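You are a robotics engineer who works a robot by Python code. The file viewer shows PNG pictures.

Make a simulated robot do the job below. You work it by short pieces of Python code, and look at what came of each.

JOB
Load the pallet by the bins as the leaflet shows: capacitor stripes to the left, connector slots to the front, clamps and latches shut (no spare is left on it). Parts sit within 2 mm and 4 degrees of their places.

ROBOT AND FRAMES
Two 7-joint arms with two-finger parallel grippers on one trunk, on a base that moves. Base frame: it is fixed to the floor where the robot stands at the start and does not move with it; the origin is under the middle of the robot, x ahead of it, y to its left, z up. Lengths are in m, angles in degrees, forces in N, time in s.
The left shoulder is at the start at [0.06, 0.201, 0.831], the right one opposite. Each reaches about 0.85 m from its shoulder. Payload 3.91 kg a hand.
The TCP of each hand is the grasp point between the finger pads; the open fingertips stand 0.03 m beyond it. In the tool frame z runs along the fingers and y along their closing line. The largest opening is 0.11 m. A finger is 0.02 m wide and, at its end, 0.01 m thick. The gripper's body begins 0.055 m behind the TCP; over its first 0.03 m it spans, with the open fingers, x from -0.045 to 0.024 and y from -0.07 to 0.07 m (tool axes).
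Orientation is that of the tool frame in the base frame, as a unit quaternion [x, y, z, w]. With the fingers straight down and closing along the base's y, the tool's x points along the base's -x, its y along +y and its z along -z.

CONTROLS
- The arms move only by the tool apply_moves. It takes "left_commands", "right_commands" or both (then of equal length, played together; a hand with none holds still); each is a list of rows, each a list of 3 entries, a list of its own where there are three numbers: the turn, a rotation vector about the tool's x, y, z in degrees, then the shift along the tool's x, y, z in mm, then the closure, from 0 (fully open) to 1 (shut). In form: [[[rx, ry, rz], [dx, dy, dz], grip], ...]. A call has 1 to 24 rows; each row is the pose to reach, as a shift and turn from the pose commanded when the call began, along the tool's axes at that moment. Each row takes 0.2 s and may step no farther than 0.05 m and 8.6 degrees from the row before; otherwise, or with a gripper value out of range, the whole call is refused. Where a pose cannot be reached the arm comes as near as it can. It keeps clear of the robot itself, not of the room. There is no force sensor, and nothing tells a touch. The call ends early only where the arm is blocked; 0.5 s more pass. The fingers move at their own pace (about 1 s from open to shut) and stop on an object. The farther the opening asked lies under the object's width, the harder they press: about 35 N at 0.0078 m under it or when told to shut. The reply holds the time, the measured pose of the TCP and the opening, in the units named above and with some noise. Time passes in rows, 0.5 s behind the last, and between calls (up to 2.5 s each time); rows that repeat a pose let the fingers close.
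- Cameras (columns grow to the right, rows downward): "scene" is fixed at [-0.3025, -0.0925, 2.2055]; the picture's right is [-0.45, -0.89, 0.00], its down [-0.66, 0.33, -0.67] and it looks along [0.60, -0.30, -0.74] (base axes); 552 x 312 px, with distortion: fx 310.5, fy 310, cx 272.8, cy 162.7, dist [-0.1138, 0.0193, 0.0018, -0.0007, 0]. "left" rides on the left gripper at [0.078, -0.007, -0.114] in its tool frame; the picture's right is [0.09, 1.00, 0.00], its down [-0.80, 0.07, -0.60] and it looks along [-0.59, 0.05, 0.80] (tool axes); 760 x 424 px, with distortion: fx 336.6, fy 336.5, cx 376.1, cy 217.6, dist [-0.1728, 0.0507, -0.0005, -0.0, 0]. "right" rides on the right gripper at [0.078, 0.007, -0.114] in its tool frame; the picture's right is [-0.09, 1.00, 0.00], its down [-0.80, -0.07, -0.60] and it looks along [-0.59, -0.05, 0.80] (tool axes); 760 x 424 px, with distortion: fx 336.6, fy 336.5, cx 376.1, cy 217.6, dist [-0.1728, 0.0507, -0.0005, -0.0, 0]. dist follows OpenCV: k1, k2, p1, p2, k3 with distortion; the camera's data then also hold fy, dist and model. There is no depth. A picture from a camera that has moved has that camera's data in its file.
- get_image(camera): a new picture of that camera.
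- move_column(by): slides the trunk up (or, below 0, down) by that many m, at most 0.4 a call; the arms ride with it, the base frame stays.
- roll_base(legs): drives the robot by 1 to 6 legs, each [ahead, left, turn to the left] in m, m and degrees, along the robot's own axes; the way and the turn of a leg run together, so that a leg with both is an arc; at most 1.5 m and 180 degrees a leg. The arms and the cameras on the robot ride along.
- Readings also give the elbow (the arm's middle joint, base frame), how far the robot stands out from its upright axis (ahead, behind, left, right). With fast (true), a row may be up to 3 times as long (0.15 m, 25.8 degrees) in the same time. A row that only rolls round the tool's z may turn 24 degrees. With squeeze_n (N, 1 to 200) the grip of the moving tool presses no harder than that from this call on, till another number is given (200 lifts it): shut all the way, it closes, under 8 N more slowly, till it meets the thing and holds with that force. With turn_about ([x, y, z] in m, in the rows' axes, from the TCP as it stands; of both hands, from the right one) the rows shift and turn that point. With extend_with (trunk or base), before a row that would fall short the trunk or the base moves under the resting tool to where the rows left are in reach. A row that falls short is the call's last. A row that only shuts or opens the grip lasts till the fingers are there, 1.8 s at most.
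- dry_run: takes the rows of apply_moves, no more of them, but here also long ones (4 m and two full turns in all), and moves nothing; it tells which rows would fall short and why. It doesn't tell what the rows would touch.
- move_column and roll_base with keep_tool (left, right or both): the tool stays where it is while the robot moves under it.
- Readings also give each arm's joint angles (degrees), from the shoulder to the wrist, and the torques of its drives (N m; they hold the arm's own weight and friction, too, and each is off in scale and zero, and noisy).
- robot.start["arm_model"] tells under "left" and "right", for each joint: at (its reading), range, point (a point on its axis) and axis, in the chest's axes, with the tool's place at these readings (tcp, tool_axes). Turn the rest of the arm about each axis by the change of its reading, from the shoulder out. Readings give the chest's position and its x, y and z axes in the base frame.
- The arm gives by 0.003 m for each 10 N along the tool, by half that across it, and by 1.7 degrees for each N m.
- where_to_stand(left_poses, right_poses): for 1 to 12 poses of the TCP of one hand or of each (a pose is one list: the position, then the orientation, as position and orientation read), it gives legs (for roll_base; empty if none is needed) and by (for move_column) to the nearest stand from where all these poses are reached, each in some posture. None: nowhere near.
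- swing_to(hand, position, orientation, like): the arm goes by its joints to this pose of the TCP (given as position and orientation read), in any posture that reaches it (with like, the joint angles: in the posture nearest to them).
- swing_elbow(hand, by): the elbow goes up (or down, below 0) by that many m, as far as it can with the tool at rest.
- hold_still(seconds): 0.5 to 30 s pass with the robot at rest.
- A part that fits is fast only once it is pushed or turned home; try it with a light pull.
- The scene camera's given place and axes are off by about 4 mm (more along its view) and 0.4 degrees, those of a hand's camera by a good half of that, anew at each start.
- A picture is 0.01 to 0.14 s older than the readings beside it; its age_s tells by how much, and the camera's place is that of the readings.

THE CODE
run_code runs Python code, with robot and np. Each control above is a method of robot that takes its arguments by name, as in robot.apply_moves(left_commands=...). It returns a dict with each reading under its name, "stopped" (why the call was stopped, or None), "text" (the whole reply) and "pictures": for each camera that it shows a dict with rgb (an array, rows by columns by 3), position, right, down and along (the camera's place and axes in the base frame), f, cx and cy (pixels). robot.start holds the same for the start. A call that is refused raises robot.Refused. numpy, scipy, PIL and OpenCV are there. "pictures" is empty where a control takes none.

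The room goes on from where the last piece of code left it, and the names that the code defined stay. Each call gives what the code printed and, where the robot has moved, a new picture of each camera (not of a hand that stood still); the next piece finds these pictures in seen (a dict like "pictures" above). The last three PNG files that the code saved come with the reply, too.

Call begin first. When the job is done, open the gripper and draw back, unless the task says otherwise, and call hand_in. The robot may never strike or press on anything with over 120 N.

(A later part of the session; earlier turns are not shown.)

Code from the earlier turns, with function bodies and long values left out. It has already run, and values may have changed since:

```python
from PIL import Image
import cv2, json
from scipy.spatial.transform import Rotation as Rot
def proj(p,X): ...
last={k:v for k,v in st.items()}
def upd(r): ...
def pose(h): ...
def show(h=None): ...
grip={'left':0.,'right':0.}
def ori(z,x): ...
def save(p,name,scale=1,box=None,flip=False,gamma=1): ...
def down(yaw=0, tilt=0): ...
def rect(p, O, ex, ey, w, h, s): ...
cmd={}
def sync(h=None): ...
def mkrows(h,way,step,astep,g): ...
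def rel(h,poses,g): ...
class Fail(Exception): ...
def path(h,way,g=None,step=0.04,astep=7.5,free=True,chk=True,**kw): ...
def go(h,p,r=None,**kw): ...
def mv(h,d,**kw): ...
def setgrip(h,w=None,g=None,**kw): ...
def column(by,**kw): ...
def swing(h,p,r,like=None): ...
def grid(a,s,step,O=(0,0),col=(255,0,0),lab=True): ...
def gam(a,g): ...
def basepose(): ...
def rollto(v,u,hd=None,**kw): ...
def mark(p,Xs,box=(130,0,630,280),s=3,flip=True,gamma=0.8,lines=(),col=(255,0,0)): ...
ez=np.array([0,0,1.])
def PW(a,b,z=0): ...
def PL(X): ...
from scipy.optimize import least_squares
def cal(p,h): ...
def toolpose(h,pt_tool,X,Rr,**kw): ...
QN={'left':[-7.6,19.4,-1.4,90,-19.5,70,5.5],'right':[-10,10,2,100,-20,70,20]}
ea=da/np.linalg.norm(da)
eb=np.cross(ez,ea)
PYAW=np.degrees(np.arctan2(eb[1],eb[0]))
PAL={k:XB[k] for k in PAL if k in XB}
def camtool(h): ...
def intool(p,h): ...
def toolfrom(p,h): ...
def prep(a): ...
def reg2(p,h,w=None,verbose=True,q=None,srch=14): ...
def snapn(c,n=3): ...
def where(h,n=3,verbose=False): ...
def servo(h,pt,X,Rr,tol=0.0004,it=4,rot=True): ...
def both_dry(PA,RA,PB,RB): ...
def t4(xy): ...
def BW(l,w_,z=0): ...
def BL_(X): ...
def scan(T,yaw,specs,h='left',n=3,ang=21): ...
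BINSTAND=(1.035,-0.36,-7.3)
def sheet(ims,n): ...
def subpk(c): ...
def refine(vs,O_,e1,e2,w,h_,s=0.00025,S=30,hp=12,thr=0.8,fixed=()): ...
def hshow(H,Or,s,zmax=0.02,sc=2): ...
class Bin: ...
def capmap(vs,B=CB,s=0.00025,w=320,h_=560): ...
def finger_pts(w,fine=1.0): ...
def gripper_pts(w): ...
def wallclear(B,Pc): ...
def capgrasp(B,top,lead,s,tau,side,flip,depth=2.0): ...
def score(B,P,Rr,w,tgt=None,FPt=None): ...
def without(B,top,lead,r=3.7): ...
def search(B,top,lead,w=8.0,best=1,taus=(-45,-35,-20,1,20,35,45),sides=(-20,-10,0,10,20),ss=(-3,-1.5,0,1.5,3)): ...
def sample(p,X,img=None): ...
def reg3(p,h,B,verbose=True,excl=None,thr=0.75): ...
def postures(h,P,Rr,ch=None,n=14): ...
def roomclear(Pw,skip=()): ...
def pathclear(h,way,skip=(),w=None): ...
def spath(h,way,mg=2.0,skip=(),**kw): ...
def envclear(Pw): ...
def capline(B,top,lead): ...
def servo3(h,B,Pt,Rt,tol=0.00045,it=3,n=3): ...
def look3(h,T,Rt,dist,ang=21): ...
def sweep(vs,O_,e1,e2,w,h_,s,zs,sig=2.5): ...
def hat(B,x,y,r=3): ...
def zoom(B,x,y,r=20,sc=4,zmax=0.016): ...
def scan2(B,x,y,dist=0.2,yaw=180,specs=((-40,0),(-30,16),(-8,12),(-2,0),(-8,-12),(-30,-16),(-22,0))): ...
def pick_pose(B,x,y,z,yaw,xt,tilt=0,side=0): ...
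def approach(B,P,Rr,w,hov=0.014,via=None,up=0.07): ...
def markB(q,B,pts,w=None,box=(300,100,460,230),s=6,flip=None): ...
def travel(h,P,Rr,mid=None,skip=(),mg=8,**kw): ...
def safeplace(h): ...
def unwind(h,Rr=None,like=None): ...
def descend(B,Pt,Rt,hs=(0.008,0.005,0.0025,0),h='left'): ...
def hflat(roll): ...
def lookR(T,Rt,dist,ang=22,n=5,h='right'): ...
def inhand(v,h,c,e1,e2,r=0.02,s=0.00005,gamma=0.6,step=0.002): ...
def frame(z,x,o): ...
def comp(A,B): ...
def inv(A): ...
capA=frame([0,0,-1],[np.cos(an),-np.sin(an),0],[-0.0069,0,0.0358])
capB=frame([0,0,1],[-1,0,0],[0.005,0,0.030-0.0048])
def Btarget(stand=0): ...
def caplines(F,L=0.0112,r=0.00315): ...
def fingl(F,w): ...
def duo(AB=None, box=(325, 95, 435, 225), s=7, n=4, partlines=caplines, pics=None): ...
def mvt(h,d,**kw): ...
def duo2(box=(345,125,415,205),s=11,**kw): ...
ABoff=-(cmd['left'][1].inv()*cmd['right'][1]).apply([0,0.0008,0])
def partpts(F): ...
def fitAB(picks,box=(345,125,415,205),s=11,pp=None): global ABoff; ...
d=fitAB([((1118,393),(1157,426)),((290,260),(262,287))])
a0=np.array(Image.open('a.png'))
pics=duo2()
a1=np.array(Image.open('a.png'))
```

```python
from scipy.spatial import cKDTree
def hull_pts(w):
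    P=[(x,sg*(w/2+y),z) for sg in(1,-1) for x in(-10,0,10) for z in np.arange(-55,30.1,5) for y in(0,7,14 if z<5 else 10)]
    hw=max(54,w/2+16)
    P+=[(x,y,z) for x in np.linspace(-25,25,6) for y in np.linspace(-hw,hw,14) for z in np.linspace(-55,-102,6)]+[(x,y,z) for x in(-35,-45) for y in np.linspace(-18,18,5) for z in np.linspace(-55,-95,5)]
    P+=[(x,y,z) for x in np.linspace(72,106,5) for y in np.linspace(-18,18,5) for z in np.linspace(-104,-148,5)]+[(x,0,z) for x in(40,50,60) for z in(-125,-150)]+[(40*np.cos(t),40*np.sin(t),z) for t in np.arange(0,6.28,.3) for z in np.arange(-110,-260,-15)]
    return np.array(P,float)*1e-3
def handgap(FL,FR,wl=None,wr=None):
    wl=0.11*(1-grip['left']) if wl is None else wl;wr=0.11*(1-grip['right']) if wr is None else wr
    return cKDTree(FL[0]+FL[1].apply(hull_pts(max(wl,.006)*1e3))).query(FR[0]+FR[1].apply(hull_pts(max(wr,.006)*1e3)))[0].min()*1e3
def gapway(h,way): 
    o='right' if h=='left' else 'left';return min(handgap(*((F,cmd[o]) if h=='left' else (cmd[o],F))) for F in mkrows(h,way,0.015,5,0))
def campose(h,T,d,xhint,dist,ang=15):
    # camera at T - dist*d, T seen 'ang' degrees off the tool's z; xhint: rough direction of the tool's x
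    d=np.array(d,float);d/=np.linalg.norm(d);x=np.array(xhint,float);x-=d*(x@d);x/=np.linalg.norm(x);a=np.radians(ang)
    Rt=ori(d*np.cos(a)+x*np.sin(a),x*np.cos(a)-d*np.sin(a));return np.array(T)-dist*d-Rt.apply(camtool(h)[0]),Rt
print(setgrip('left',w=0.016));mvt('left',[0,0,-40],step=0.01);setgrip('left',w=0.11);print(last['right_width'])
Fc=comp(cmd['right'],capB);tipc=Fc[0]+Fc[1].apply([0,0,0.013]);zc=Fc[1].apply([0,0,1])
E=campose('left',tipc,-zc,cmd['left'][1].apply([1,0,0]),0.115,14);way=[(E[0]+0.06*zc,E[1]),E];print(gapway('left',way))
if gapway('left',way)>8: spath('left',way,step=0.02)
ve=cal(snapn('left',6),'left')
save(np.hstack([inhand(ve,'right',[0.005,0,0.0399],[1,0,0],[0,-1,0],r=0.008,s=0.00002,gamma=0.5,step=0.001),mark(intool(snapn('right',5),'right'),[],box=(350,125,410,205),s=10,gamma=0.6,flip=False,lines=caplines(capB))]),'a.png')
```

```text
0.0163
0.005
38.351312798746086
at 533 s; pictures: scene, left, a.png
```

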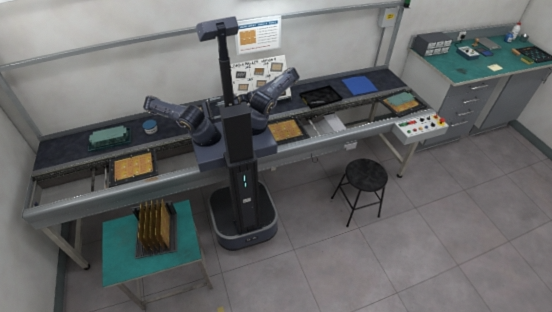

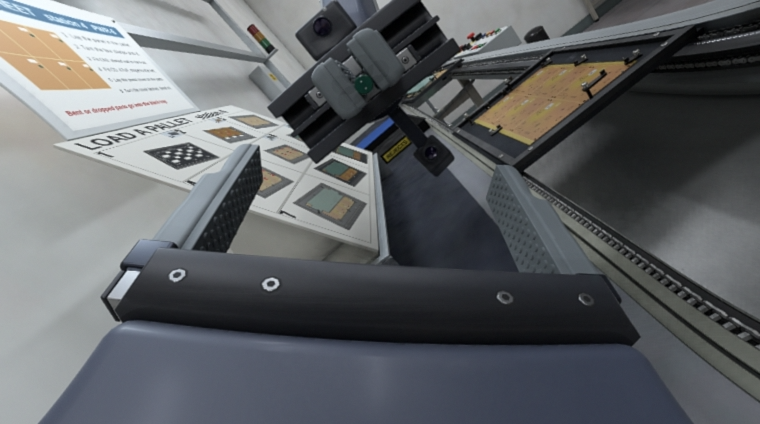

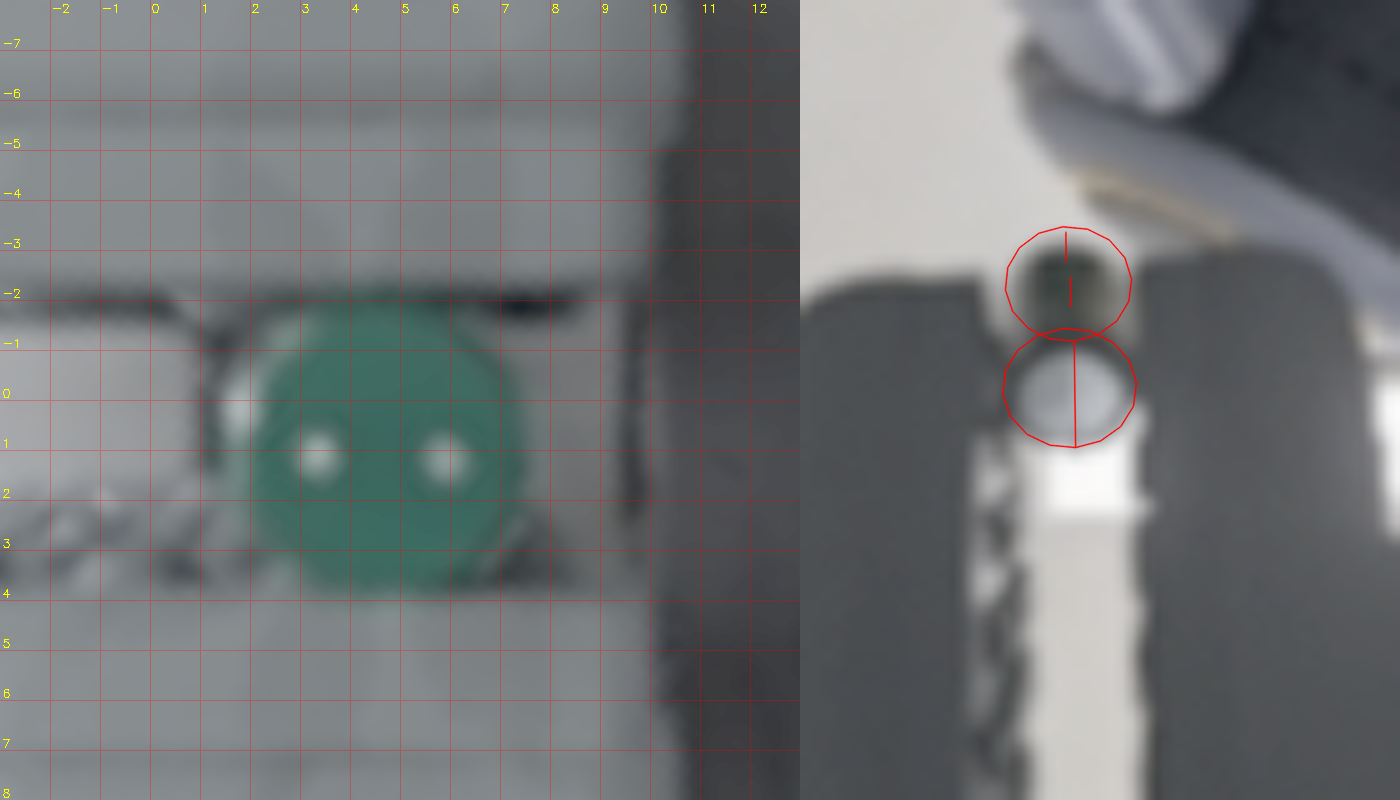

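```python
PALSTAND=(0.66,-0.72,-7.3)
def tuck(h,yaw=0,z=1.08,fwd=0.36,side=0.22):
    b,hd=basepose();P=b+Rot.from_euler('z',hd,degrees=True).apply([fwd,side if h=='left' else -side,z]);Rr=down(hd+yaw,0)
    try: travel(h,P,Rr,mid=(P+cmd[h][0])/2+[0,0,0.03])
    except Fail as e: print('unwind');unwind(h);travel(h,P,Rr)
    q=last[h+'_joint angles']
    if abs(q[4])>95 or q[5]<0: swing(h,P,Rr,like=np.array(QN[h])+[0,0,0,0,0,0,yaw*(1 if h=='left' else -1)])
def to_pallet():
    rollto(*PALSTAND);column(1.01-last['chest position'][2])
def to_bins():
    column(min(1.135-last['chest position'][2],last['trunk travel left (down, up)'][1]-0.002));rollto(0.9,BINSTAND[1],BINSTAND[2]);rollto(*BINSTAND[:2])
spath('left',[(cmd['left'][0]+0.08*zc+[0,0,0.04],cmd['left'][1])]);tuck('left');tuck('right',yaw=45);show()
to_pallet();show()
T0=PW(0.0,-0.03,0.16)
def Bdown(yaw=90): return down(PYAW+yaw,0)
cB=np.array([0.005,0,0.034])
travel('right',T0-Bdown().apply(cB),Bdown())
E=campose('left',T0,ea,-ez,0.125,12);way=[(E[0]-0.1*ea,E[1]),E];print(gapway('left',way),pathclear('left',way))
travel('left',*way[0]);spath('left',[E]);show()
sv=[]
for yaw in(90,0):
    go('right',T0-Bdown(yaw).apply(cB),Bdown(yaw));print(handgap(cmd['left'],cmd['right']));v=cal(snapn('left',6),'left')
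    sv.append(inhand(v,'right',cB,[0,-1,0] if yaw==90 else [1,0,0],[0,0,1],r=0.014,s=0.000035,gamma=0.5,step=0.002))
save(np.hstack(sv),'a.png')
```

```text
left [1.3693, -0.3151, 1.0771] [0.069, 0.998, 0.001, 0.0] w 0.1099 q [9.5, 8.7, 19.1, 116.8, -26.2, 61.2, 23.1] elb [1.1355, -0.1757, 1.4328]
right [1.3113, -0.7491, 1.0811] [-0.318, 0.948, 0.001, 0.001] w 0.005 q [0.0, 7.3, 7.3, 116.6, -23.8, 60.9, -24.8] elb [1.0404, -0.8079, 1.4367]
t 542.7 base [0.9829, -0.4833, -7.8] trunk [-0.566, 0.024] out [0.418, 0.287, 0.393, 0.384]
left [0.9584, -0.6253, 0.9658] [0.074, 0.997, 0.001, -0.001] w 0.1099 q [9.3, 8.6, 18.9, 116.8, -26.1, 61.2, 23.1] elb [0.7235, -0.4845, 1.3205]
right [0.8955, -1.0593, 0.9689] [-0.313, 0.95, 0.001, 0.001] w 0.005 q [0.0, 7.3, 7.4, 116.7, -23.9, 60.8, -24.7] elb [0.6245, -1.1146, 1.326]
t 547.7 base [0.5682, -0.7869, -8.0] trunk [-0.455, 0.135] out [0.417, 0.287, 0.393, 0.384]
1.8816145252874945 {'wall': np.float64(448.40634375237596), 'jar': np.float64(572.5195522127921), 'leaflet': np.float64(213.139909951469), 'table': np.float64(122.67958690178327), 'CB': np.float64(428.1868910519173), 'KB': np.float64(219.73728669552858)}
left [1.084, -0.8748, 0.9725] [0.584, 0.512, -0.474, 0.414] w 0.1099 q [29.9, 59.2, 50.4, 90.7, 24.5, 43.0, -106.7] elb [0.935, -0.4389, 1.1237]
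right [1.0736, -0.8692, 0.9543] [-0.658, 0.753, 0.001, -0.001] w 0.005 q [-16.3, 46.3, 18.6, 76.7, -32.0, 72.6, -46.3] elb [0.8285, -1.0455, 1.2539]
t 555.7 base [0.5682, -0.7869, -8.0] trunk [-0.455, 0.135] out [0.591, 0.287, 0.479, 0.291]
2.219990753242176
off by [-10.2   9.   -1.7]
1.2184473190799883
at 559 s; pictures: scene, right, left, a.png
```

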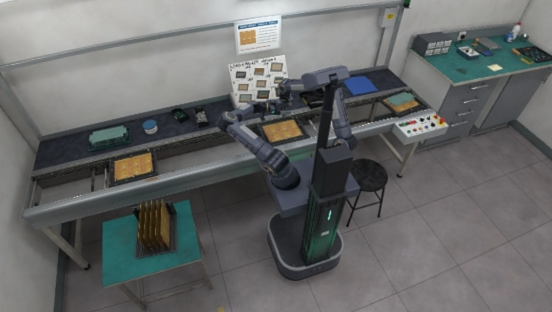

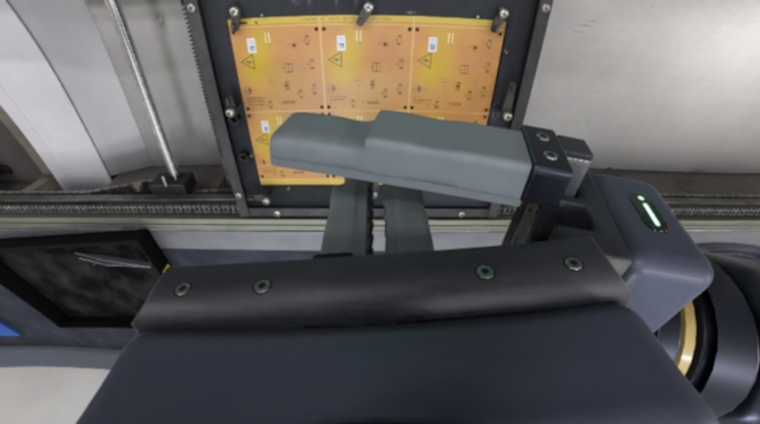

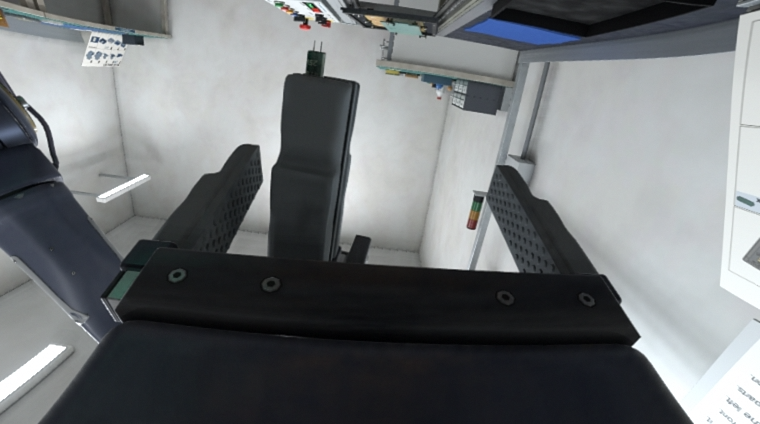

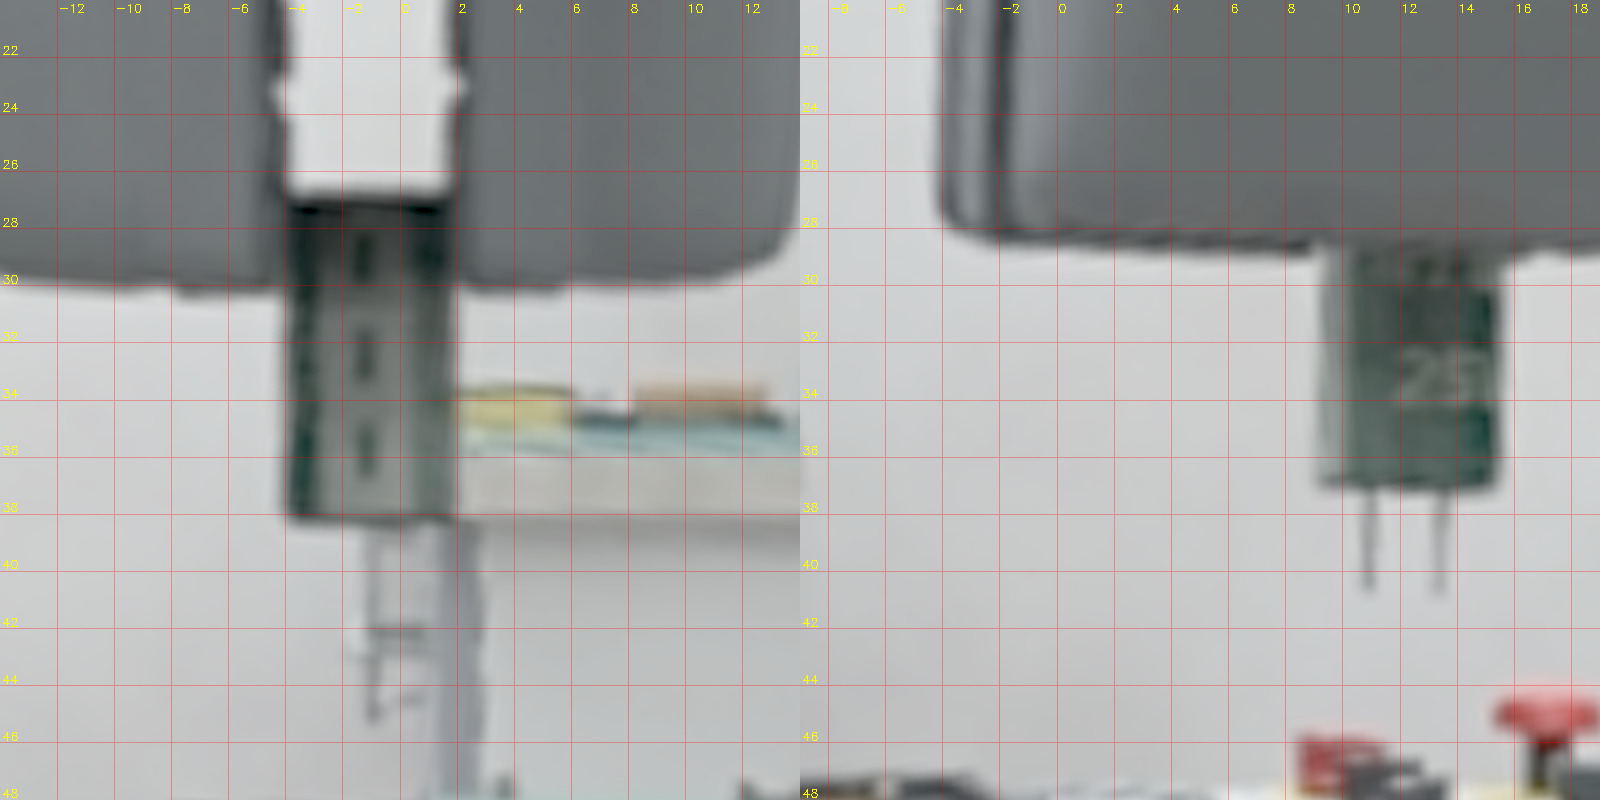

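```python
print(last['right_joint torques'],last['left_joint torques'],(pose('left')[0]-cmd['left'][0])*1e3)
go('right',T0-Bdown(90).apply(cB),Bdown(90),chk=False,free=False)
print(last['right_joint torques'],last['left_joint torques'])
mv('left',-0.09*ea-0.01*ez,step=0.02,free=False,chk=False)
sync()
for i in range(6):
    for h in('left','right'): mv(h,[0,0,0.002*(-1)**i],chk=False)
show();print(handgap(cmd['left'],cmd['right']))
_path=path
def path(h,way,hands=12,**kw):
    # refuse any way that brings the two grippers closer than 'hands' mm (unless it only opens the gap)
    if hands is not None:
        g=gapway(h,way);g0=handgap(cmd['left'],cmd['right'])
        if g<hands and g<g0-0.5: raise Fail(f'hands too near: {g:.1f} (now {g0:.1f})')
    return _path(h,way,**kw)
def mvt(h,d,**kw): return mv(h,cmd[h][1].apply(np.array(d)*1e-3),free=False,hands=None,**kw)
```

```text
[9.2, -21.76, -7.51, -18.43, -2.76, -3.34, 2.9] [-9.7, -9.94, 12.38, 15.36, -0.76, 5.11, -1.15] [11.9564  0.0915 -2.0308]
off by [ 3.9 -2.8  0.4]
[-8.2, -19.5, 2.8, -5.9, -0.14, -0.02, 0.1] [-5.34, -10.65, 8.86, -3.34, 0.63, 0.3, 0.0]
left [1.0938, -0.7833, 0.9622] [0.585, 0.511, -0.473, 0.416] w 0.1099 q [40.5, 56.5, 50.4, 89.5, 22.2, 54.2, -109.0] elb [0.9028, -0.3942, 1.1228]
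right [1.08, -0.8692, 0.9552] [-0.648, 0.762, 0.005, -0.003] w 0.005 q [-16.9, 47.1, 17.1, 74.6, -30.7, 73.5, -46.4] elb [0.8323, -1.039, 1.2516]
t 570.1 base [0.5682, -0.7869, -8.0] trunk [-0.455, 0.135] out [0.59, 0.287, 0.519, 0.289]
53.59618595781978
at 570 s; pictures: scene, right, left
```

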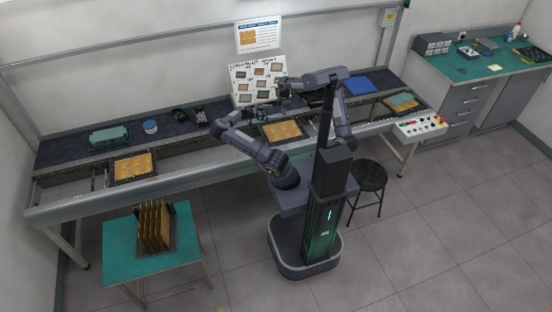

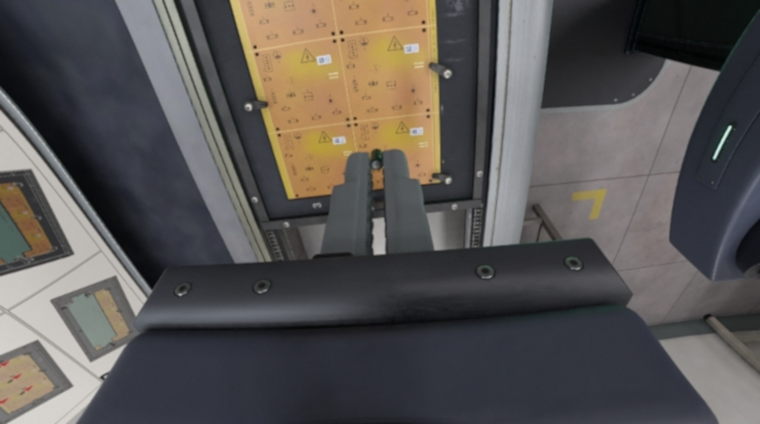

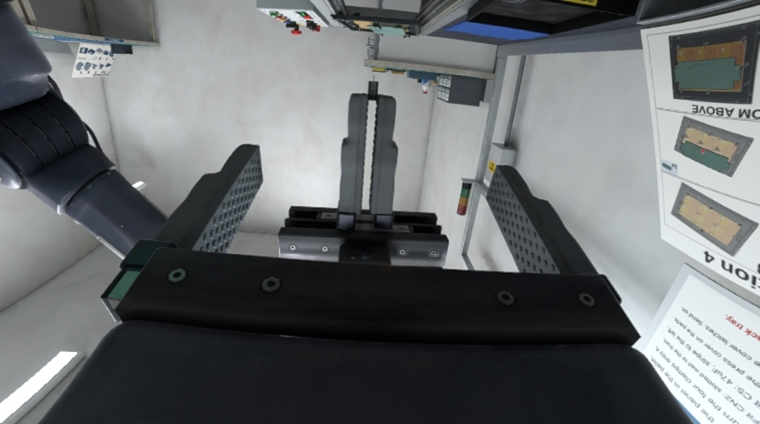

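```python
def C5(i,j): return PW(0.03235+0.0783*i,0.0555-0.077*j,0)
def CN(i,j): return PW(0.02683+0.0783*i,0.0660-0.077*j,0)
def pal_clear(Pw):
    a,b,z=PL(Pw).T*1e3;c=[(z-12).min()]
    for k,ph,L in(('lL',270,33),('lR',270,20),('lB',0,20)):
        p=PL(PAL[k])*1e3;d=np.array([np.cos(np.radians(ph)),np.sin(np.radians(ph))]);t=np.clip((a-p[0])*d[0]+(b-p[1])*d[1],0,L)
        c.append(np.hypot(np.maximum(np.hypot(a-p[0]-t*d[0],b-p[1]-t*d[1])-5,0),np.maximum(z-25,0)).min())
    return min(c)
def obs_pose(T,yaw,elev=22,d=0.18,ang=12,h='left'):
    hd=np.cos(np.radians(yaw))*eb-np.sin(np.radians(yaw))*ea
    return campose(h,T,hd*np.cos(np.radians(elev))-ez*np.sin(np.radians(elev)),-ez,d,ang)
def obs_go(T,yaw,elev=22,d=0.18,ang=12,h='left'):
    E=obs_pose(T,yaw,elev,d,ang,h);c=pal_clear(E[0]+E[1].apply(hull_pts(110)))
    if c<5: raise Fail(f'observer too low {c}')
    rel0=PL(cmd[h][0]+cmd[h][1].apply(camtool(h)[0]))-PL(T);y0=np.degrees(np.arctan2(rel0[0],-rel0[1]));n=max(1,int(abs(yaw-y0)//25))
    way=[obs_pose(T,y,elev+6,d+0.05,ang,h) for y in np.linspace(y0,yaw,n+1)]+[E]
    if abs(yaw-y0)<8 and np.linalg.norm(cmd[h][0]-E[0])<0.05: way=[E]
    spath(h,way,mg=6,step=0.03)
leadB=np.array([0.0047,0,0.0420]);RcB=Rot.from_euler('z',-2.7,degrees=True)*Rot.from_euler('y',1.0,degrees=True)   # part's turn in the right tool
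RI=Bdown(90)*RcB.inv();S=C5(0,0)
mv('left',-0.03*ea)
toolpose('right',leadB,S+0.04*ez,RI);toolpose('right',leadB,S+0.008*ez,RI,step=0.01)
qR=servo('right',leadB,S+0.004*ez,RI,it=3)
obs_go(S+0.003*ez,-90);o1=reg2(snapn('left',5),'left');print(handgap(cmd['left'],cmd['right']))
obs_go(S+0.003*ez,-10);o2=reg2(snapn('left',5),'left');print(handgap(cmd['left'],cmd['right']));show()
def sideview(o,S,r=0.009,s=0.000025,zc=0.005,holes=(-.00125,.00125),pts=(),gamma=0.6,rz=None):
    d=S-o['position'];d[2]=0;d/=np.linalg.norm(d);e1=np.cross(d,ez);n=int(2*r/s);m=n if rz is None else int(2*rz/s)
    a=grid(gam(rect(o,S+zc*ez,e1,-ez,n,m,s),gamma),s,0.002,(0,-zc))
    for X,col in[(S+x*ea,(0,0,255)) for x in holes]+[(X,(255,0,0)) for X in pts]:
        o_,dd=o['position'],X-o['position'];Y=o_+dd*((S-o_)@d)/(dd@d)-(S+zc*ez);cv2.circle(a,(int((Y@e1/s+(n-1)/2)*16),int((-Y[2]/s+(m-1)/2)*16)),4*16,col,1,cv2.LINE_AA,4)
    return a
def leadsW(q,xs=(-.00125,.00125)):
    P,Rm=toolfrom(q,'right');return [P+Rm.apply(leadB+RcB.apply([x,0,0])) for x in xs]
qR=reg2(snapn('right',4),'right')
save(np.hstack([sideview(o,S,pts=leadsW(qR)) for o in(o1,o2)]),'a.png')
```

```text
servo [ 0.44 -0.4  -4.12] [-0.06  0.13 -0.13] 81
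  servo [ 0.49  0.06 -0.8 ] [-0.07  0.16 -0.12] 81
  servo [ 0.21 -0.63  0.14] [-0.1   0.13 -0.12] 79
Traceback (most recent call last):
  File "code93", line 25, in <module>
    obs_go(S+0.003*ez,-90);o1=reg2(snapn('left',5),'left');print(handgap(cmd['left'],cmd['right']))
    ~~~~~~^^^^^^^^^^^^^^^^
  File "code93", line 19, in obs_go
    spath(h,way,mg=6,step=0.03)
    ~~~~~^^^^^^^^^^^^^^^^^^^^^^
  File "code74", line 21, in spath
    return path(h,way,**kw)
  File "code92", line 15, in path
    if g<hands and g<g0-0.5: raise Fail(f'hands too near: {g:.1f} (now {g0:.1f})')
                             ^^^^^^^^^^^^^^^^^^^^^^^^^^^^^^^^^^^^^^^^^^^^^^^^^^^^^
Fail: hands too near: 6.3 (now 82.0)
at 574 s; pictures: scene, right, left
```

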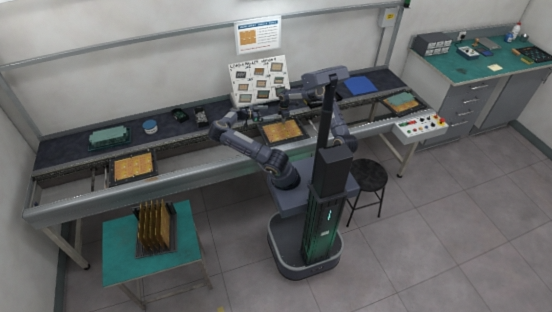

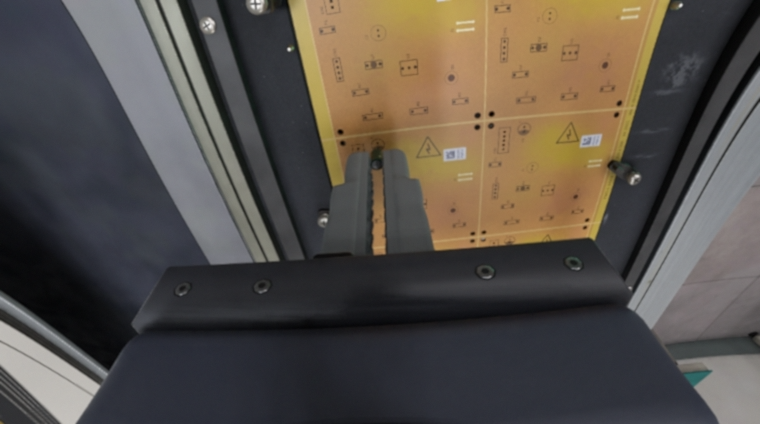

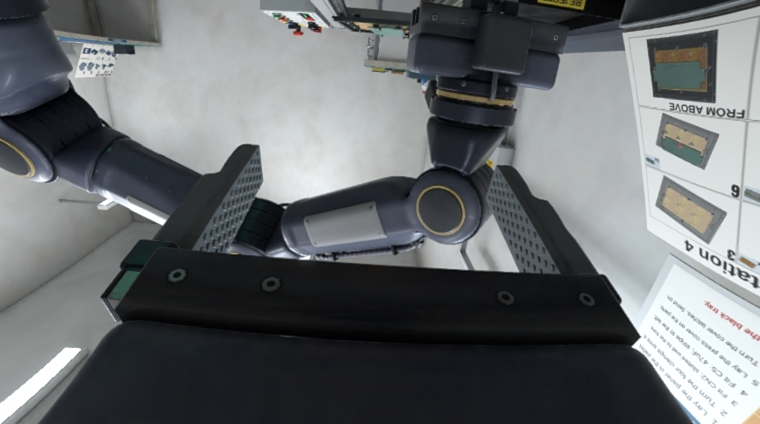

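```python
def obs_find(T,yaw,elev,ang,h='left',gap=16):
    for d in np.arange(0.16,0.30,0.005):
        E=obs_pose(T,yaw,elev,d,ang,h)
        if handgap(E,cmd['right'],0.11)>=gap and pal_clear(E[0]+E[1].apply(hull_pts(110)))>=6: return d
def obs_go(T,yaw,elev=22,ang=14,h='left'):
    d=obs_find(T,yaw,elev,ang);E=obs_pose(T,yaw,elev,d,ang,h)
    rel0=PL(cmd[h][0]+cmd[h][1].apply(camtool(h)[0]))-PL(T);y0=np.degrees(np.arctan2(rel0[0],-rel0[1]));n=max(1,int(abs(yaw-y0)//20))
    way=[obs_pose(T,y,elev+5,max(d,0.2)+0.045,ang,h) for y in np.linspace(y0,yaw,n+1)]+[E]
    if abs(yaw-y0)<8 and np.linalg.norm(cmd[h][0]-E[0])<0.05: way=[E]
    spath(h,way,mg=6,step=0.03);return d
for yaw in(-90,-45,-10):
    print(yaw,[(e,a,obs_find(S+0.003*ez,yaw,e,a)) for e in(18,24) for a in(14,22)])
def sideview(o,S,r=0.009,s=0.000025,zc=0.005,holes=(-.00125,.00125),pts=(),gamma=0.6,rz=None):
    d=S-o['position'];d[2]=0;d/=np.linalg.norm(d);e1=np.cross(d,ez);n=int(2*r/s);m=n if rz is None else int(2*rz/s)
    a=grid(gam(rect(o,S+zc*ez,e1,-ez,n,m,s),gamma),s,0.002,(0,-zc))
    for X,col in[(S+x*ea,(0,0,255)) for x in holes]+[(X,(255,0,0)) for X in pts]:
        o_,dd=o['position'],X-o['position'];Y=o_+dd*((S-o_)@d)/(dd@d)-(S+zc*ez);cv2.circle(a,(int((Y@e1/s+(n-1)/2)*16),int((-Y[2]/s+(m-1)/2)*16)),4*16,col,1,cv2.LINE_AA,4)
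    return a
def leadsW(q,xs=(-.00125,.00125)):
    P,Rm=toolfrom(q,'right');return [P+Rm.apply(leadB+RcB.apply([x,0,0])) for x in xs]
print(obs_go(S+0.003*ez,-90));o1=reg2(snapn('left',5),'left')
print(obs_go(S+0.003*ez,-10));o2=reg2(snapn('left',5),'left');show()
qR=reg2(snapn('right',4),'right')
save(np.hstack([sideview(o,S,pts=leadsW(qR)) for o in(o1,o2)]),'a.png')
```

```text
-90 [(18, 14, np.float64(0.18500000000000003)), (18, 22, np.float64(0.19500000000000003)), (24, 14, np.float64(0.20000000000000004)), (24, 22, np.float64(0.21000000000000005))]
-45 [(18, 14, np.float64(0.19500000000000003)), (18, 22, np.float64(0.20500000000000004)), (24, 14, np.float64(0.21000000000000005)), (24, 22, np.float64(0.22000000000000006))]
-10 [(18, 14, np.float64(0.19500000000000003)), (18, 22, np.float64(0.20500000000000004)), (24, 14, np.float64(0.21500000000000005)), (24, 22, np.float64(0.22000000000000006))]
0.19500000000000003
reg2 left 65 [-0.6 -1.   0.1  0.1  2.6  1.2] 0.13
0.20500000000000004
reg2 left 107 [ 1.6 -1.5 -0.2 -0.6 -0.2 -0.8] 0.15
left [1.1039, -0.8941, 0.8365] [0.137, 0.881, -0.069, 0.447] w 0.1099 q [-10.8, 60.0, 21.9, 108.1, 43.3, -52.9, -54.3] elb [0.9414, -0.6319, 1.1865]
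right [1.1562, -0.9116, 0.8063] [-0.641, 0.767, 0.006, 0.008] w 0.005 q [-8.6, 66.5, 14.0, 61.7, -35.7, 62.7, -53.6] elb [0.9048, -1.0434, 1.1533]
t 580.5 base [0.5682, -0.7869, -8.0] trunk [-0.455, 0.135] out [0.655, 0.287, 0.287, 0.287]
reg2 right 71 [-0.4  0.7  0.6 -1.  -0.9 -1.1] 0.12
at 580 s; pictures: scene, left, a.png
```

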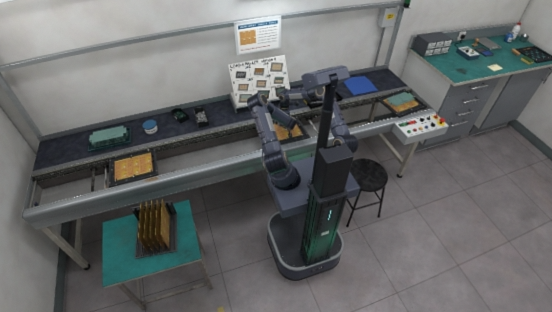

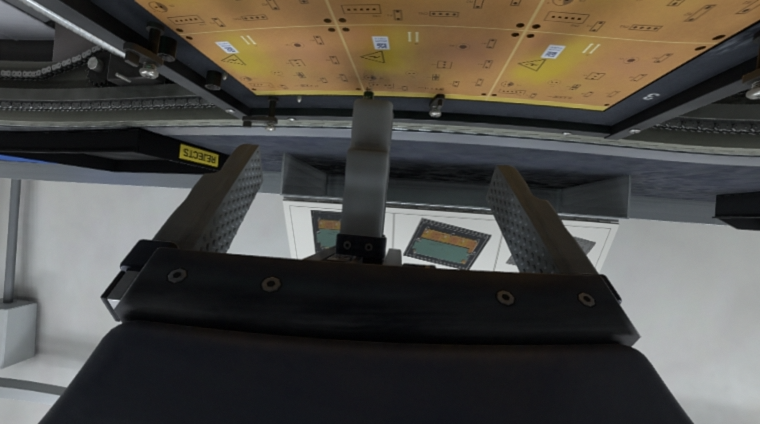

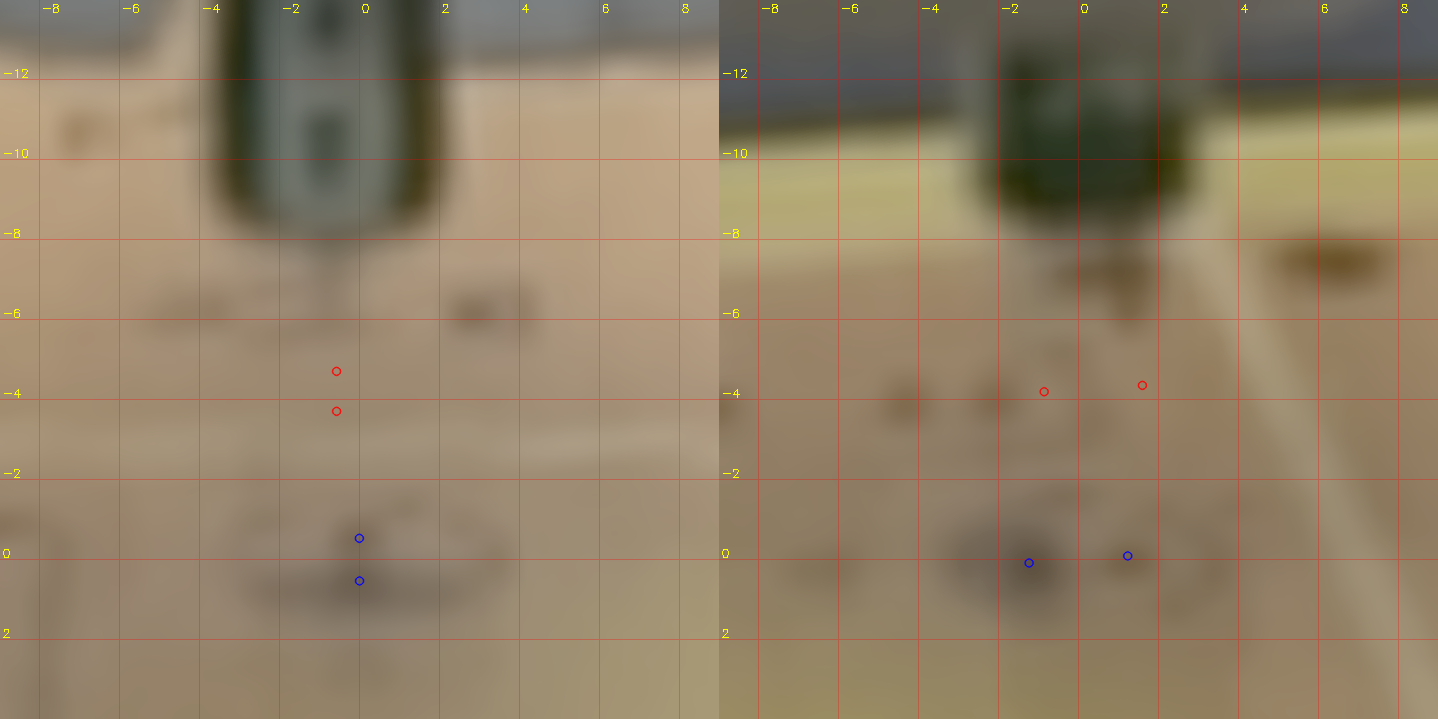

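```python
leadB=np.array([0.00443,-0.00023,0.0410])
def tiperr(S,z=0,n=2):
    P,Rm,q=where('right',n);return PL(P+Rm.apply(leadB))*1e3-PL(S)*1e3-[0,0,z],Rm,q
def nudge(d,h='right',**kw): return mv(h,(d[0]*ea+d[1]*eb+d[2]*ez)*1e-3,free=False,chk=False,hands=None,**kw)
e,Rm,q=tiperr(S,2.0);print(e.round(2))
for i in range(10):
    d=-e*(1.0 if i<2 else 0.7);nudge(d);e0=e;e,Rm,q=tiperr(S,2.0);e2,_,_=tiperr(S,2.0)
    print('cmd',d.round(2),'moved',(e-e0).round(2),'err',e.round(2),'again',(e2-e).round(2),last['right_elbow'],last['chest position'][2])
```

```text
[0.24 0.81 3.01]
cmd [-0.24 -0.81 -3.01] moved [-0.6  -0.96 -2.89] err [-0.36 -0.15  0.12] again [ 0. -0. -0.] [0.9028, -1.0399, 1.1514] 1.0097
cmd [ 0.36  0.15 -0.12] moved [-0.01  0.04  0.07] err [-0.37 -0.12  0.19] again [ 0.   -0.    0.01] [0.9028, -1.0399, 1.1514] 1.0097
cmd [ 0.26  0.08 -0.13] moved [-0.28 -0.14 -0.7 ] err [-0.65 -0.25 -0.51] again [0.   0.   0.01] [0.9037, -1.0408, 1.151] 1.0097
cmd [0.46 0.18 0.36] moved [1.02 0.82 0.13] err [ 0.37  0.56 -0.38] again [ 0.  0. -0.] [0.9021, -1.0431, 1.1507] 1.0097
cmd [-0.26 -0.4   0.26] moved [-0.32  0.04  0.22] err [ 0.05  0.6  -0.16] again [-0.   -0.    0.01] [0.9021, -1.0431, 1.1507] 1.0097
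cmd [-0.03 -0.42  0.11] moved [ 0.29 -1.56  1.16] err [ 0.34 -0.96  1.  ] again [0.01 0.   0.02] [0.9033, -1.0418, 1.154] 1.0097
cmd [-0.24  0.67 -0.7 ] moved [-0.18  1.1  -1.1 ] err [ 0.16  0.14 -0.1 ] again [0.   0.   0.01] [0.9049, -1.0397, 1.1496] 1.0097
cmd [-0.11 -0.1   0.07] moved [ 0.06 -0.01 -0.14] err [ 0.22  0.13 -0.25] again [ 0.   -0.    0.02] [0.9049, -1.0397, 1.1496] 1.0097
cmd [-0.16 -0.09  0.17] moved [-0.05 -0.03  0.14] err [ 0.18  0.1  -0.11] again [-0.   -0.    0.01] [0.9049, -1.0397, 1.1496] 1.0097
cmd [-0.12 -0.07  0.08] moved [-0.31 -0.02  0.2 ] err [-0.13  0.08  0.09] again [ 0.    0.   -0.01] [0.9049, -1.0397, 1.1496] 1.0097
at 585 s; pictures: scene, right
```

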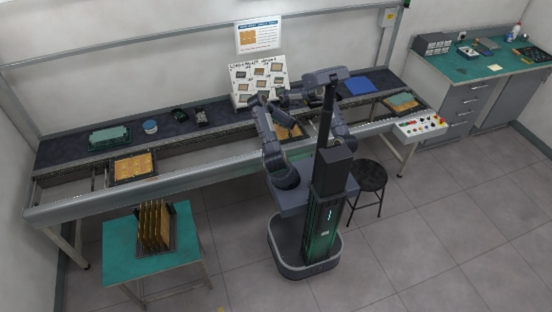

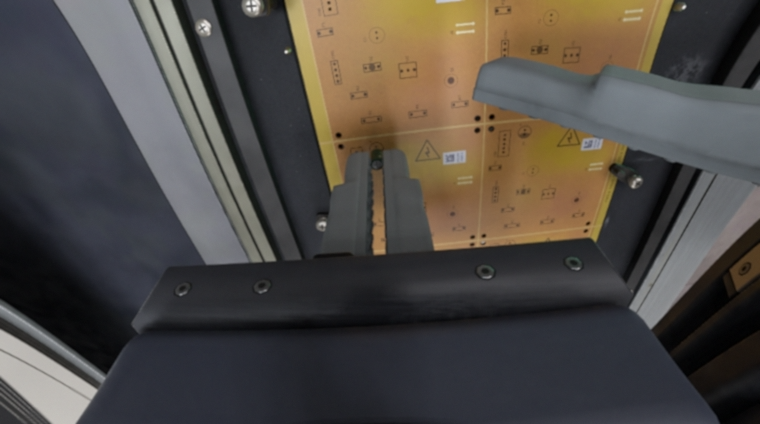

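```python
def col(dz):
    r=upd(robot.move_column(by=dz*1e-3))
    for h in cmd: cmd[h]=(cmd[h][0]+[0,0,dz*1e-3],cmd[h][1])
    return r
for dz in(2,2,-1,-1,-2,-0.5):
    e0=e;t0=last['time']
    try: col(dz)
    except robot.Refused as x: print(x);continue
    e,Rm,q=tiperr(S,2.0);print(dz,'moved',(e-e0).round(2),'err',e.round(2),round(last['time']-t0,1),last['chest position'][2],last['right_joint angles'])
```

```text
2 moved [-0.53 -0.05  2.29] err [-0.66  0.03  2.38] 0.6 1.0097 [-8.7, 66.5, 14.0, 61.9, -35.6, 62.5, -53.4]
2 moved [ 0.06 -0.12  1.59] err [-0.6  -0.08  3.97] 0.7 1.0134 [-8.4, 66.7, 14.4, 61.9, -36.2, 62.5, -53.2]
-1 moved [ 0.48 -0.23 -0.66] err [-0.12 -0.31  3.3 ] 0.8 1.0133 [-8.3, 66.7, 14.4, 62.0, -36.2, 62.4, -53.2]
-1 moved [-0.4   0.99 -0.64] err [-0.52  0.67  2.66] 0.6 1.0133 [-8.3, 66.9, 14.4, 61.7, -36.2, 62.4, -53.2]
-2 moved [ 0.44 -0.61 -2.16] err [-0.08  0.06  0.5 ] 0.5 1.0133 [-8.2, 67.0, 14.3, 61.9, -36.3, 62.1, -53.2]
-0.5 moved [-0.17  0.07 -0.67] err [-0.25  0.13 -0.17] 0.7 1.0107 [-8.4, 66.8, 14.3, 61.9, -36.2, 62.4, -53.2]
at 589 s; pictures: scene
```

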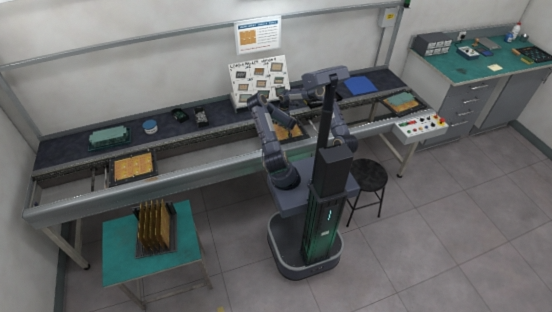

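```python
e,Rm,q=tiperr(S,0);print(e,(Rm*RI.inv()).as_rotvec(degrees=True))
o=reg2(snapn('left',4),'left')
save(sideview(o,S,pts=leadsW(q)),'a.png')
save(o['rgb'],'b.png');save(q['rgb'],'c.png')
```

```text
[-0.2518  0.133   1.835 ] [ 0.1227 -0.1769  0.1163]
reg2 left 104 [ 0.7  1.2  0.3  0.1  0.3 -1.4] 0.14
at 589 s; pictures: a.png, b.png, c.png
```

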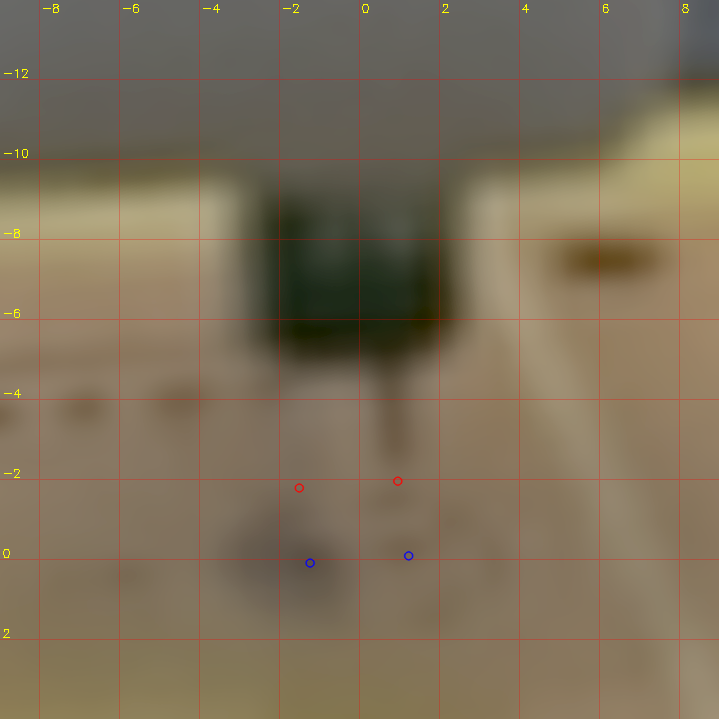

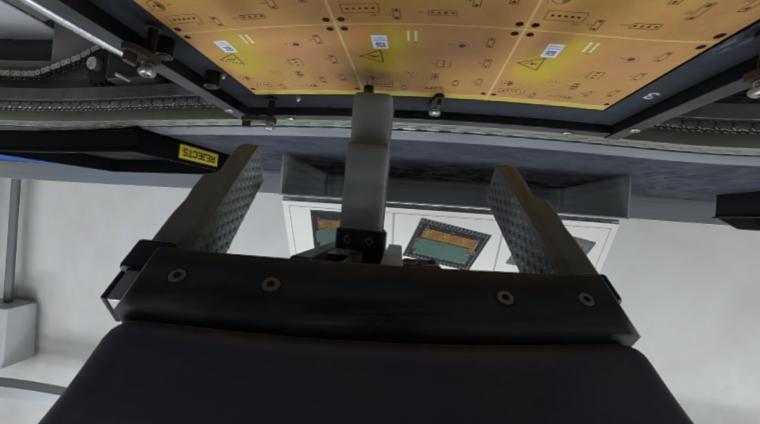

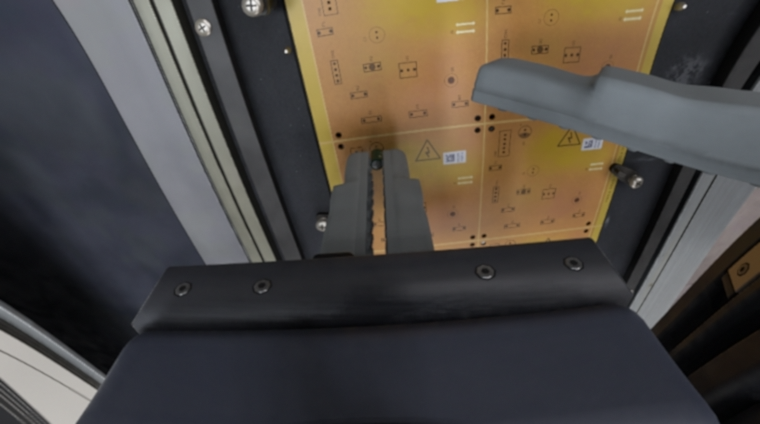

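```python
for it in range(6):
    e,Rm,q=tiperr(S,0);print(np.round(e,2))
    if abs(e[0])<0.15 and abs(e[1])<0.15 and e[2]<0.9: break
    nudge([-e[0]*0.8,-e[1]*0.8,-(e[2]-0.6)*0.8])
e,Rm,q=tiperr(S,0);print(np.round(e,2))
o=reg2(snapn('left',4),'left')
save(sideview(o,S,pts=leadsW(q)),'a.png')
```

```text
[-0.25  0.13  1.86]
[-0.64  0.1   1.06]
[-0.22 -0.42  0.16]
[0.23 0.81 1.42]
[-0.52 -0.58  0.12]
[ 0.1  -0.79 -0.3 ]
[0.29 0.36 0.86]
reg2 left 104 [ 0.7  1.2  0.3  0.   0.6 -1.3] 0.15
at 592 s; pictures: scene, a.png
```

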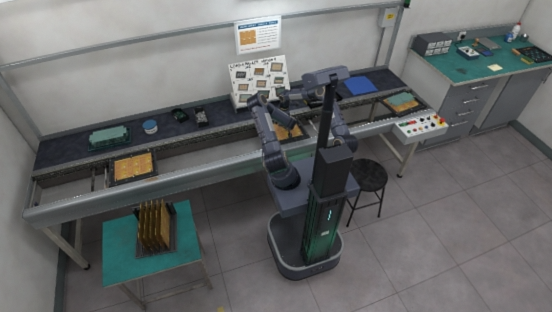

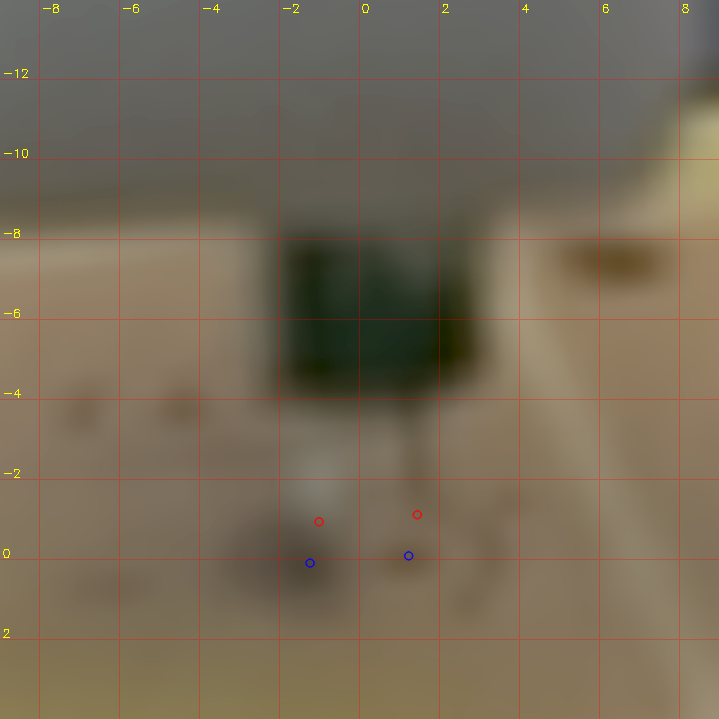

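```python
nudge([0,0,3])
def rows_w(h,ds,**kw):
    # ds: list of pallet-frame offsets in mm from the present command
    p0,r0=cmd[h];poses=[(p0+(d[0]*ea+d[1]*eb+d[2]*ez)*1e-3,r0) for d in ds]
    res=upd(robot.apply_moves(**{h+'_commands':rel(h,poses,grip[h])},**kw))
    if res.get('stopped') or 'short' in res['text']: print(res['text']);sync(h);raise Fail('stopped')
    cmd[h]=poses[-1];return res
for k in range(6):
    r=rows_w('right',[[0,0,6],[0,0,6],[0,0,4],[0,0,2],[0,0,1],[0,0,0],[0,0,0]])
    e,Rm,q=tiperr(S,0);print(np.round(e,2),np.round((Rm*RI.inv()).as_rotvec(degrees=True),2),np.round(last['right_joints'],2) if 'right_joints' in last else '')
print([k for k in r.keys()]);print(r['text'])
```

```text
[1.56 1.58 4.75] [ 0.13 -0.16  0.12] 
[1.02 0.65 4.63] [ 0.13 -0.14  0.12] 
[0.91 0.7  4.78] [ 0.13 -0.16  0.13] 
[0.93 0.33 4.93] [ 0.13 -0.16  0.12] 
[ 0.92 -0.49  4.31] [ 0.12 -0.21  0.13] 
[0.56 0.51 4.  ] [ 0.13 -0.14  0.13] 
['stopped', 'text', 'time', 'left_position', 'left_orientation', 'left_width', 'left_joint angles', 'left_joint torques', 'left_elbow', 'right_position', 'right_orientation', 'right_width', 'right_joint angles', 'right_joint torques', 'right_elbow', "right joints allow a turn about the tool's z of", 'trunk travel left (down, up)', 'robot x, y, heading', 'stands out', 'chest position', 'chest axes', 'pictures']
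time: 601.3
left_position: [1.1063, -0.8929, 0.8364]
left_orientation: [0.135, 0.882, -0.068, 0.447]
left_width: 0.1099
left_joint angles: [-10.1, 60.2, 22.4, 108.0, 43.1, -53.1, -54.7]
left_joint torques: [-4.63, -10.07, 5.46, -3.71, -0.56, -0.5, -0.02]
left_elbow: [0.9461, -0.6299, 1.1862]
right_position: [1.156, -0.9132, 0.8047]
right_orientation: [-0.641, 0.767, 0.006, 0.007]
right_width: 0.005
right_joint angles: [-8.5, 66.6, 14.1, 61.8, -35.8, 62.5, -53.5]
right_joint torques: [-9.82, -23.0, 3.04, -5.47, -0.03, 0.0, 0.0]
right_elbow: [0.9022, -1.0403, 1.1544]
right joints allow a turn about the tool's z of: [260.0, -130.0]
trunk travel left (down, up): [-0.454, 0.136]
robot x, y, heading: [0.5682, -0.7869, -8.0]
stands out: [0.655, 0.287, 0.287, 0.287]
chest position: [0.571, -0.7882, 1.0108]
chest axes: [[0.99, -0.1413, -0.0027], [0.1413, 0.99, 0.0001], [0.0027, -0.0005, 1.0]]
at 601 s; pictures: scene, right
```

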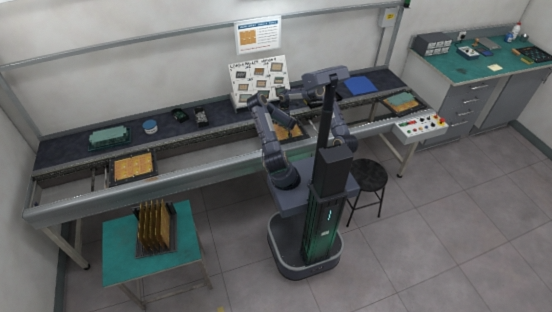

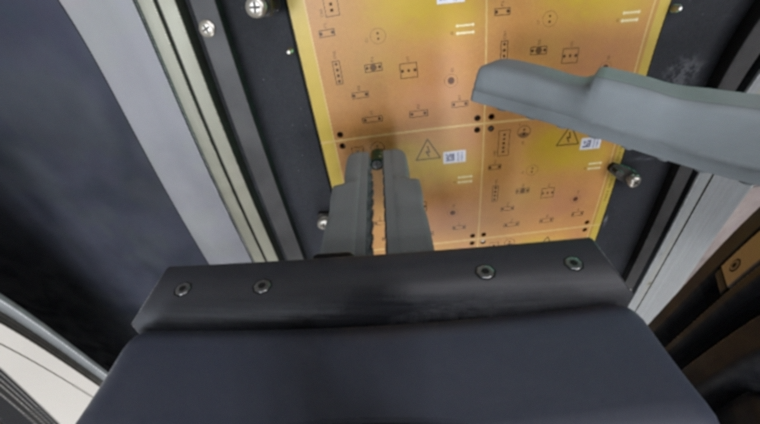

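```python
def test(ds,label):
    e0=tiperr(S,0)[0];rows_w('right',ds);e1=tiperr(S,0)[0];print(label,'asked',np.round(ds[-1],2),'resid',np.round(e1-e0-ds[-1],2),'now',np.round(e1,2))
for s in (1,-1):
    test([[0,0,0]],'zero')
    test([[s*0.1,0,0]],'0.1')
    test([[s*0.2,0,0]],'0.2')
    test([[s*0.35,0,0]],'0.35')
    test([[s*0.05*k,0,0] for k in range(1,11)],'10x0.05')
    test([[0,s*0.1*k,0] for k in range(1,11)],'10x0.1')
    test([[0,0,s*0.2*k] for k in range(1,6)],'5x0.2')
```

```text
zero asked [0 0 0] resid [-0.04 -0.04  0.1 ] now [0.52 0.47 4.08]
0.1 asked [0.1 0.  0. ] resid [-0.13  0.04  0.1 ] now [0.5  0.51 4.18]
0.2 asked [0.2 0.  0. ] resid [-0.19  0.03  0.05] now [0.51 0.54 4.23]
0.35 asked [0.35 0.   0.  ] resid [0.58 0.64 0.21] now [1.44 1.18 4.45]
10x0.05 asked [0.5 0.  0. ] resid [-0.47 -0.05 -0.04] now [1.47 1.13 4.41]
10x0.1 asked [0. 1. 0.] resid [ 0.52 -0.84 -0.68] now [1.97 1.29 3.7 ]
5x0.2 asked [0. 0. 1.] resid [-0.67 -0.02  0.48] now [1.31 1.27 5.17]
zero asked [0 0 0] resid [-0.02  0.07 -0.01] now [1.29 1.34 5.17]
0.1 asked [-0.1  0.   0. ] resid [ 0.13 -0.02 -0.06] now [1.32 1.32 5.11]
0.2 asked [-0.2  0.   0. ] resid [ 0.21 -0.01 -0.03] now [1.33 1.31 5.09]
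0.35 asked [-0.35  0.    0.  ] resid [ 0.35 -0.01 -0.01] now [1.33 1.3  5.09]
10x0.05 asked [-0.5  0.   0. ] resid [0.51 0.01 0.  ] now [1.34 1.31 5.08]
10x0.1 asked [ 0. -1.  0.] resid [0.4  0.71 0.  ] now [1.75 1.01 5.09]
5x0.2 asked [ 0.  0. -1.] resid [-0.9  -0.14  0.4 ] now [0.84 0.87 4.48]
at 615 s; pictures: scene
```

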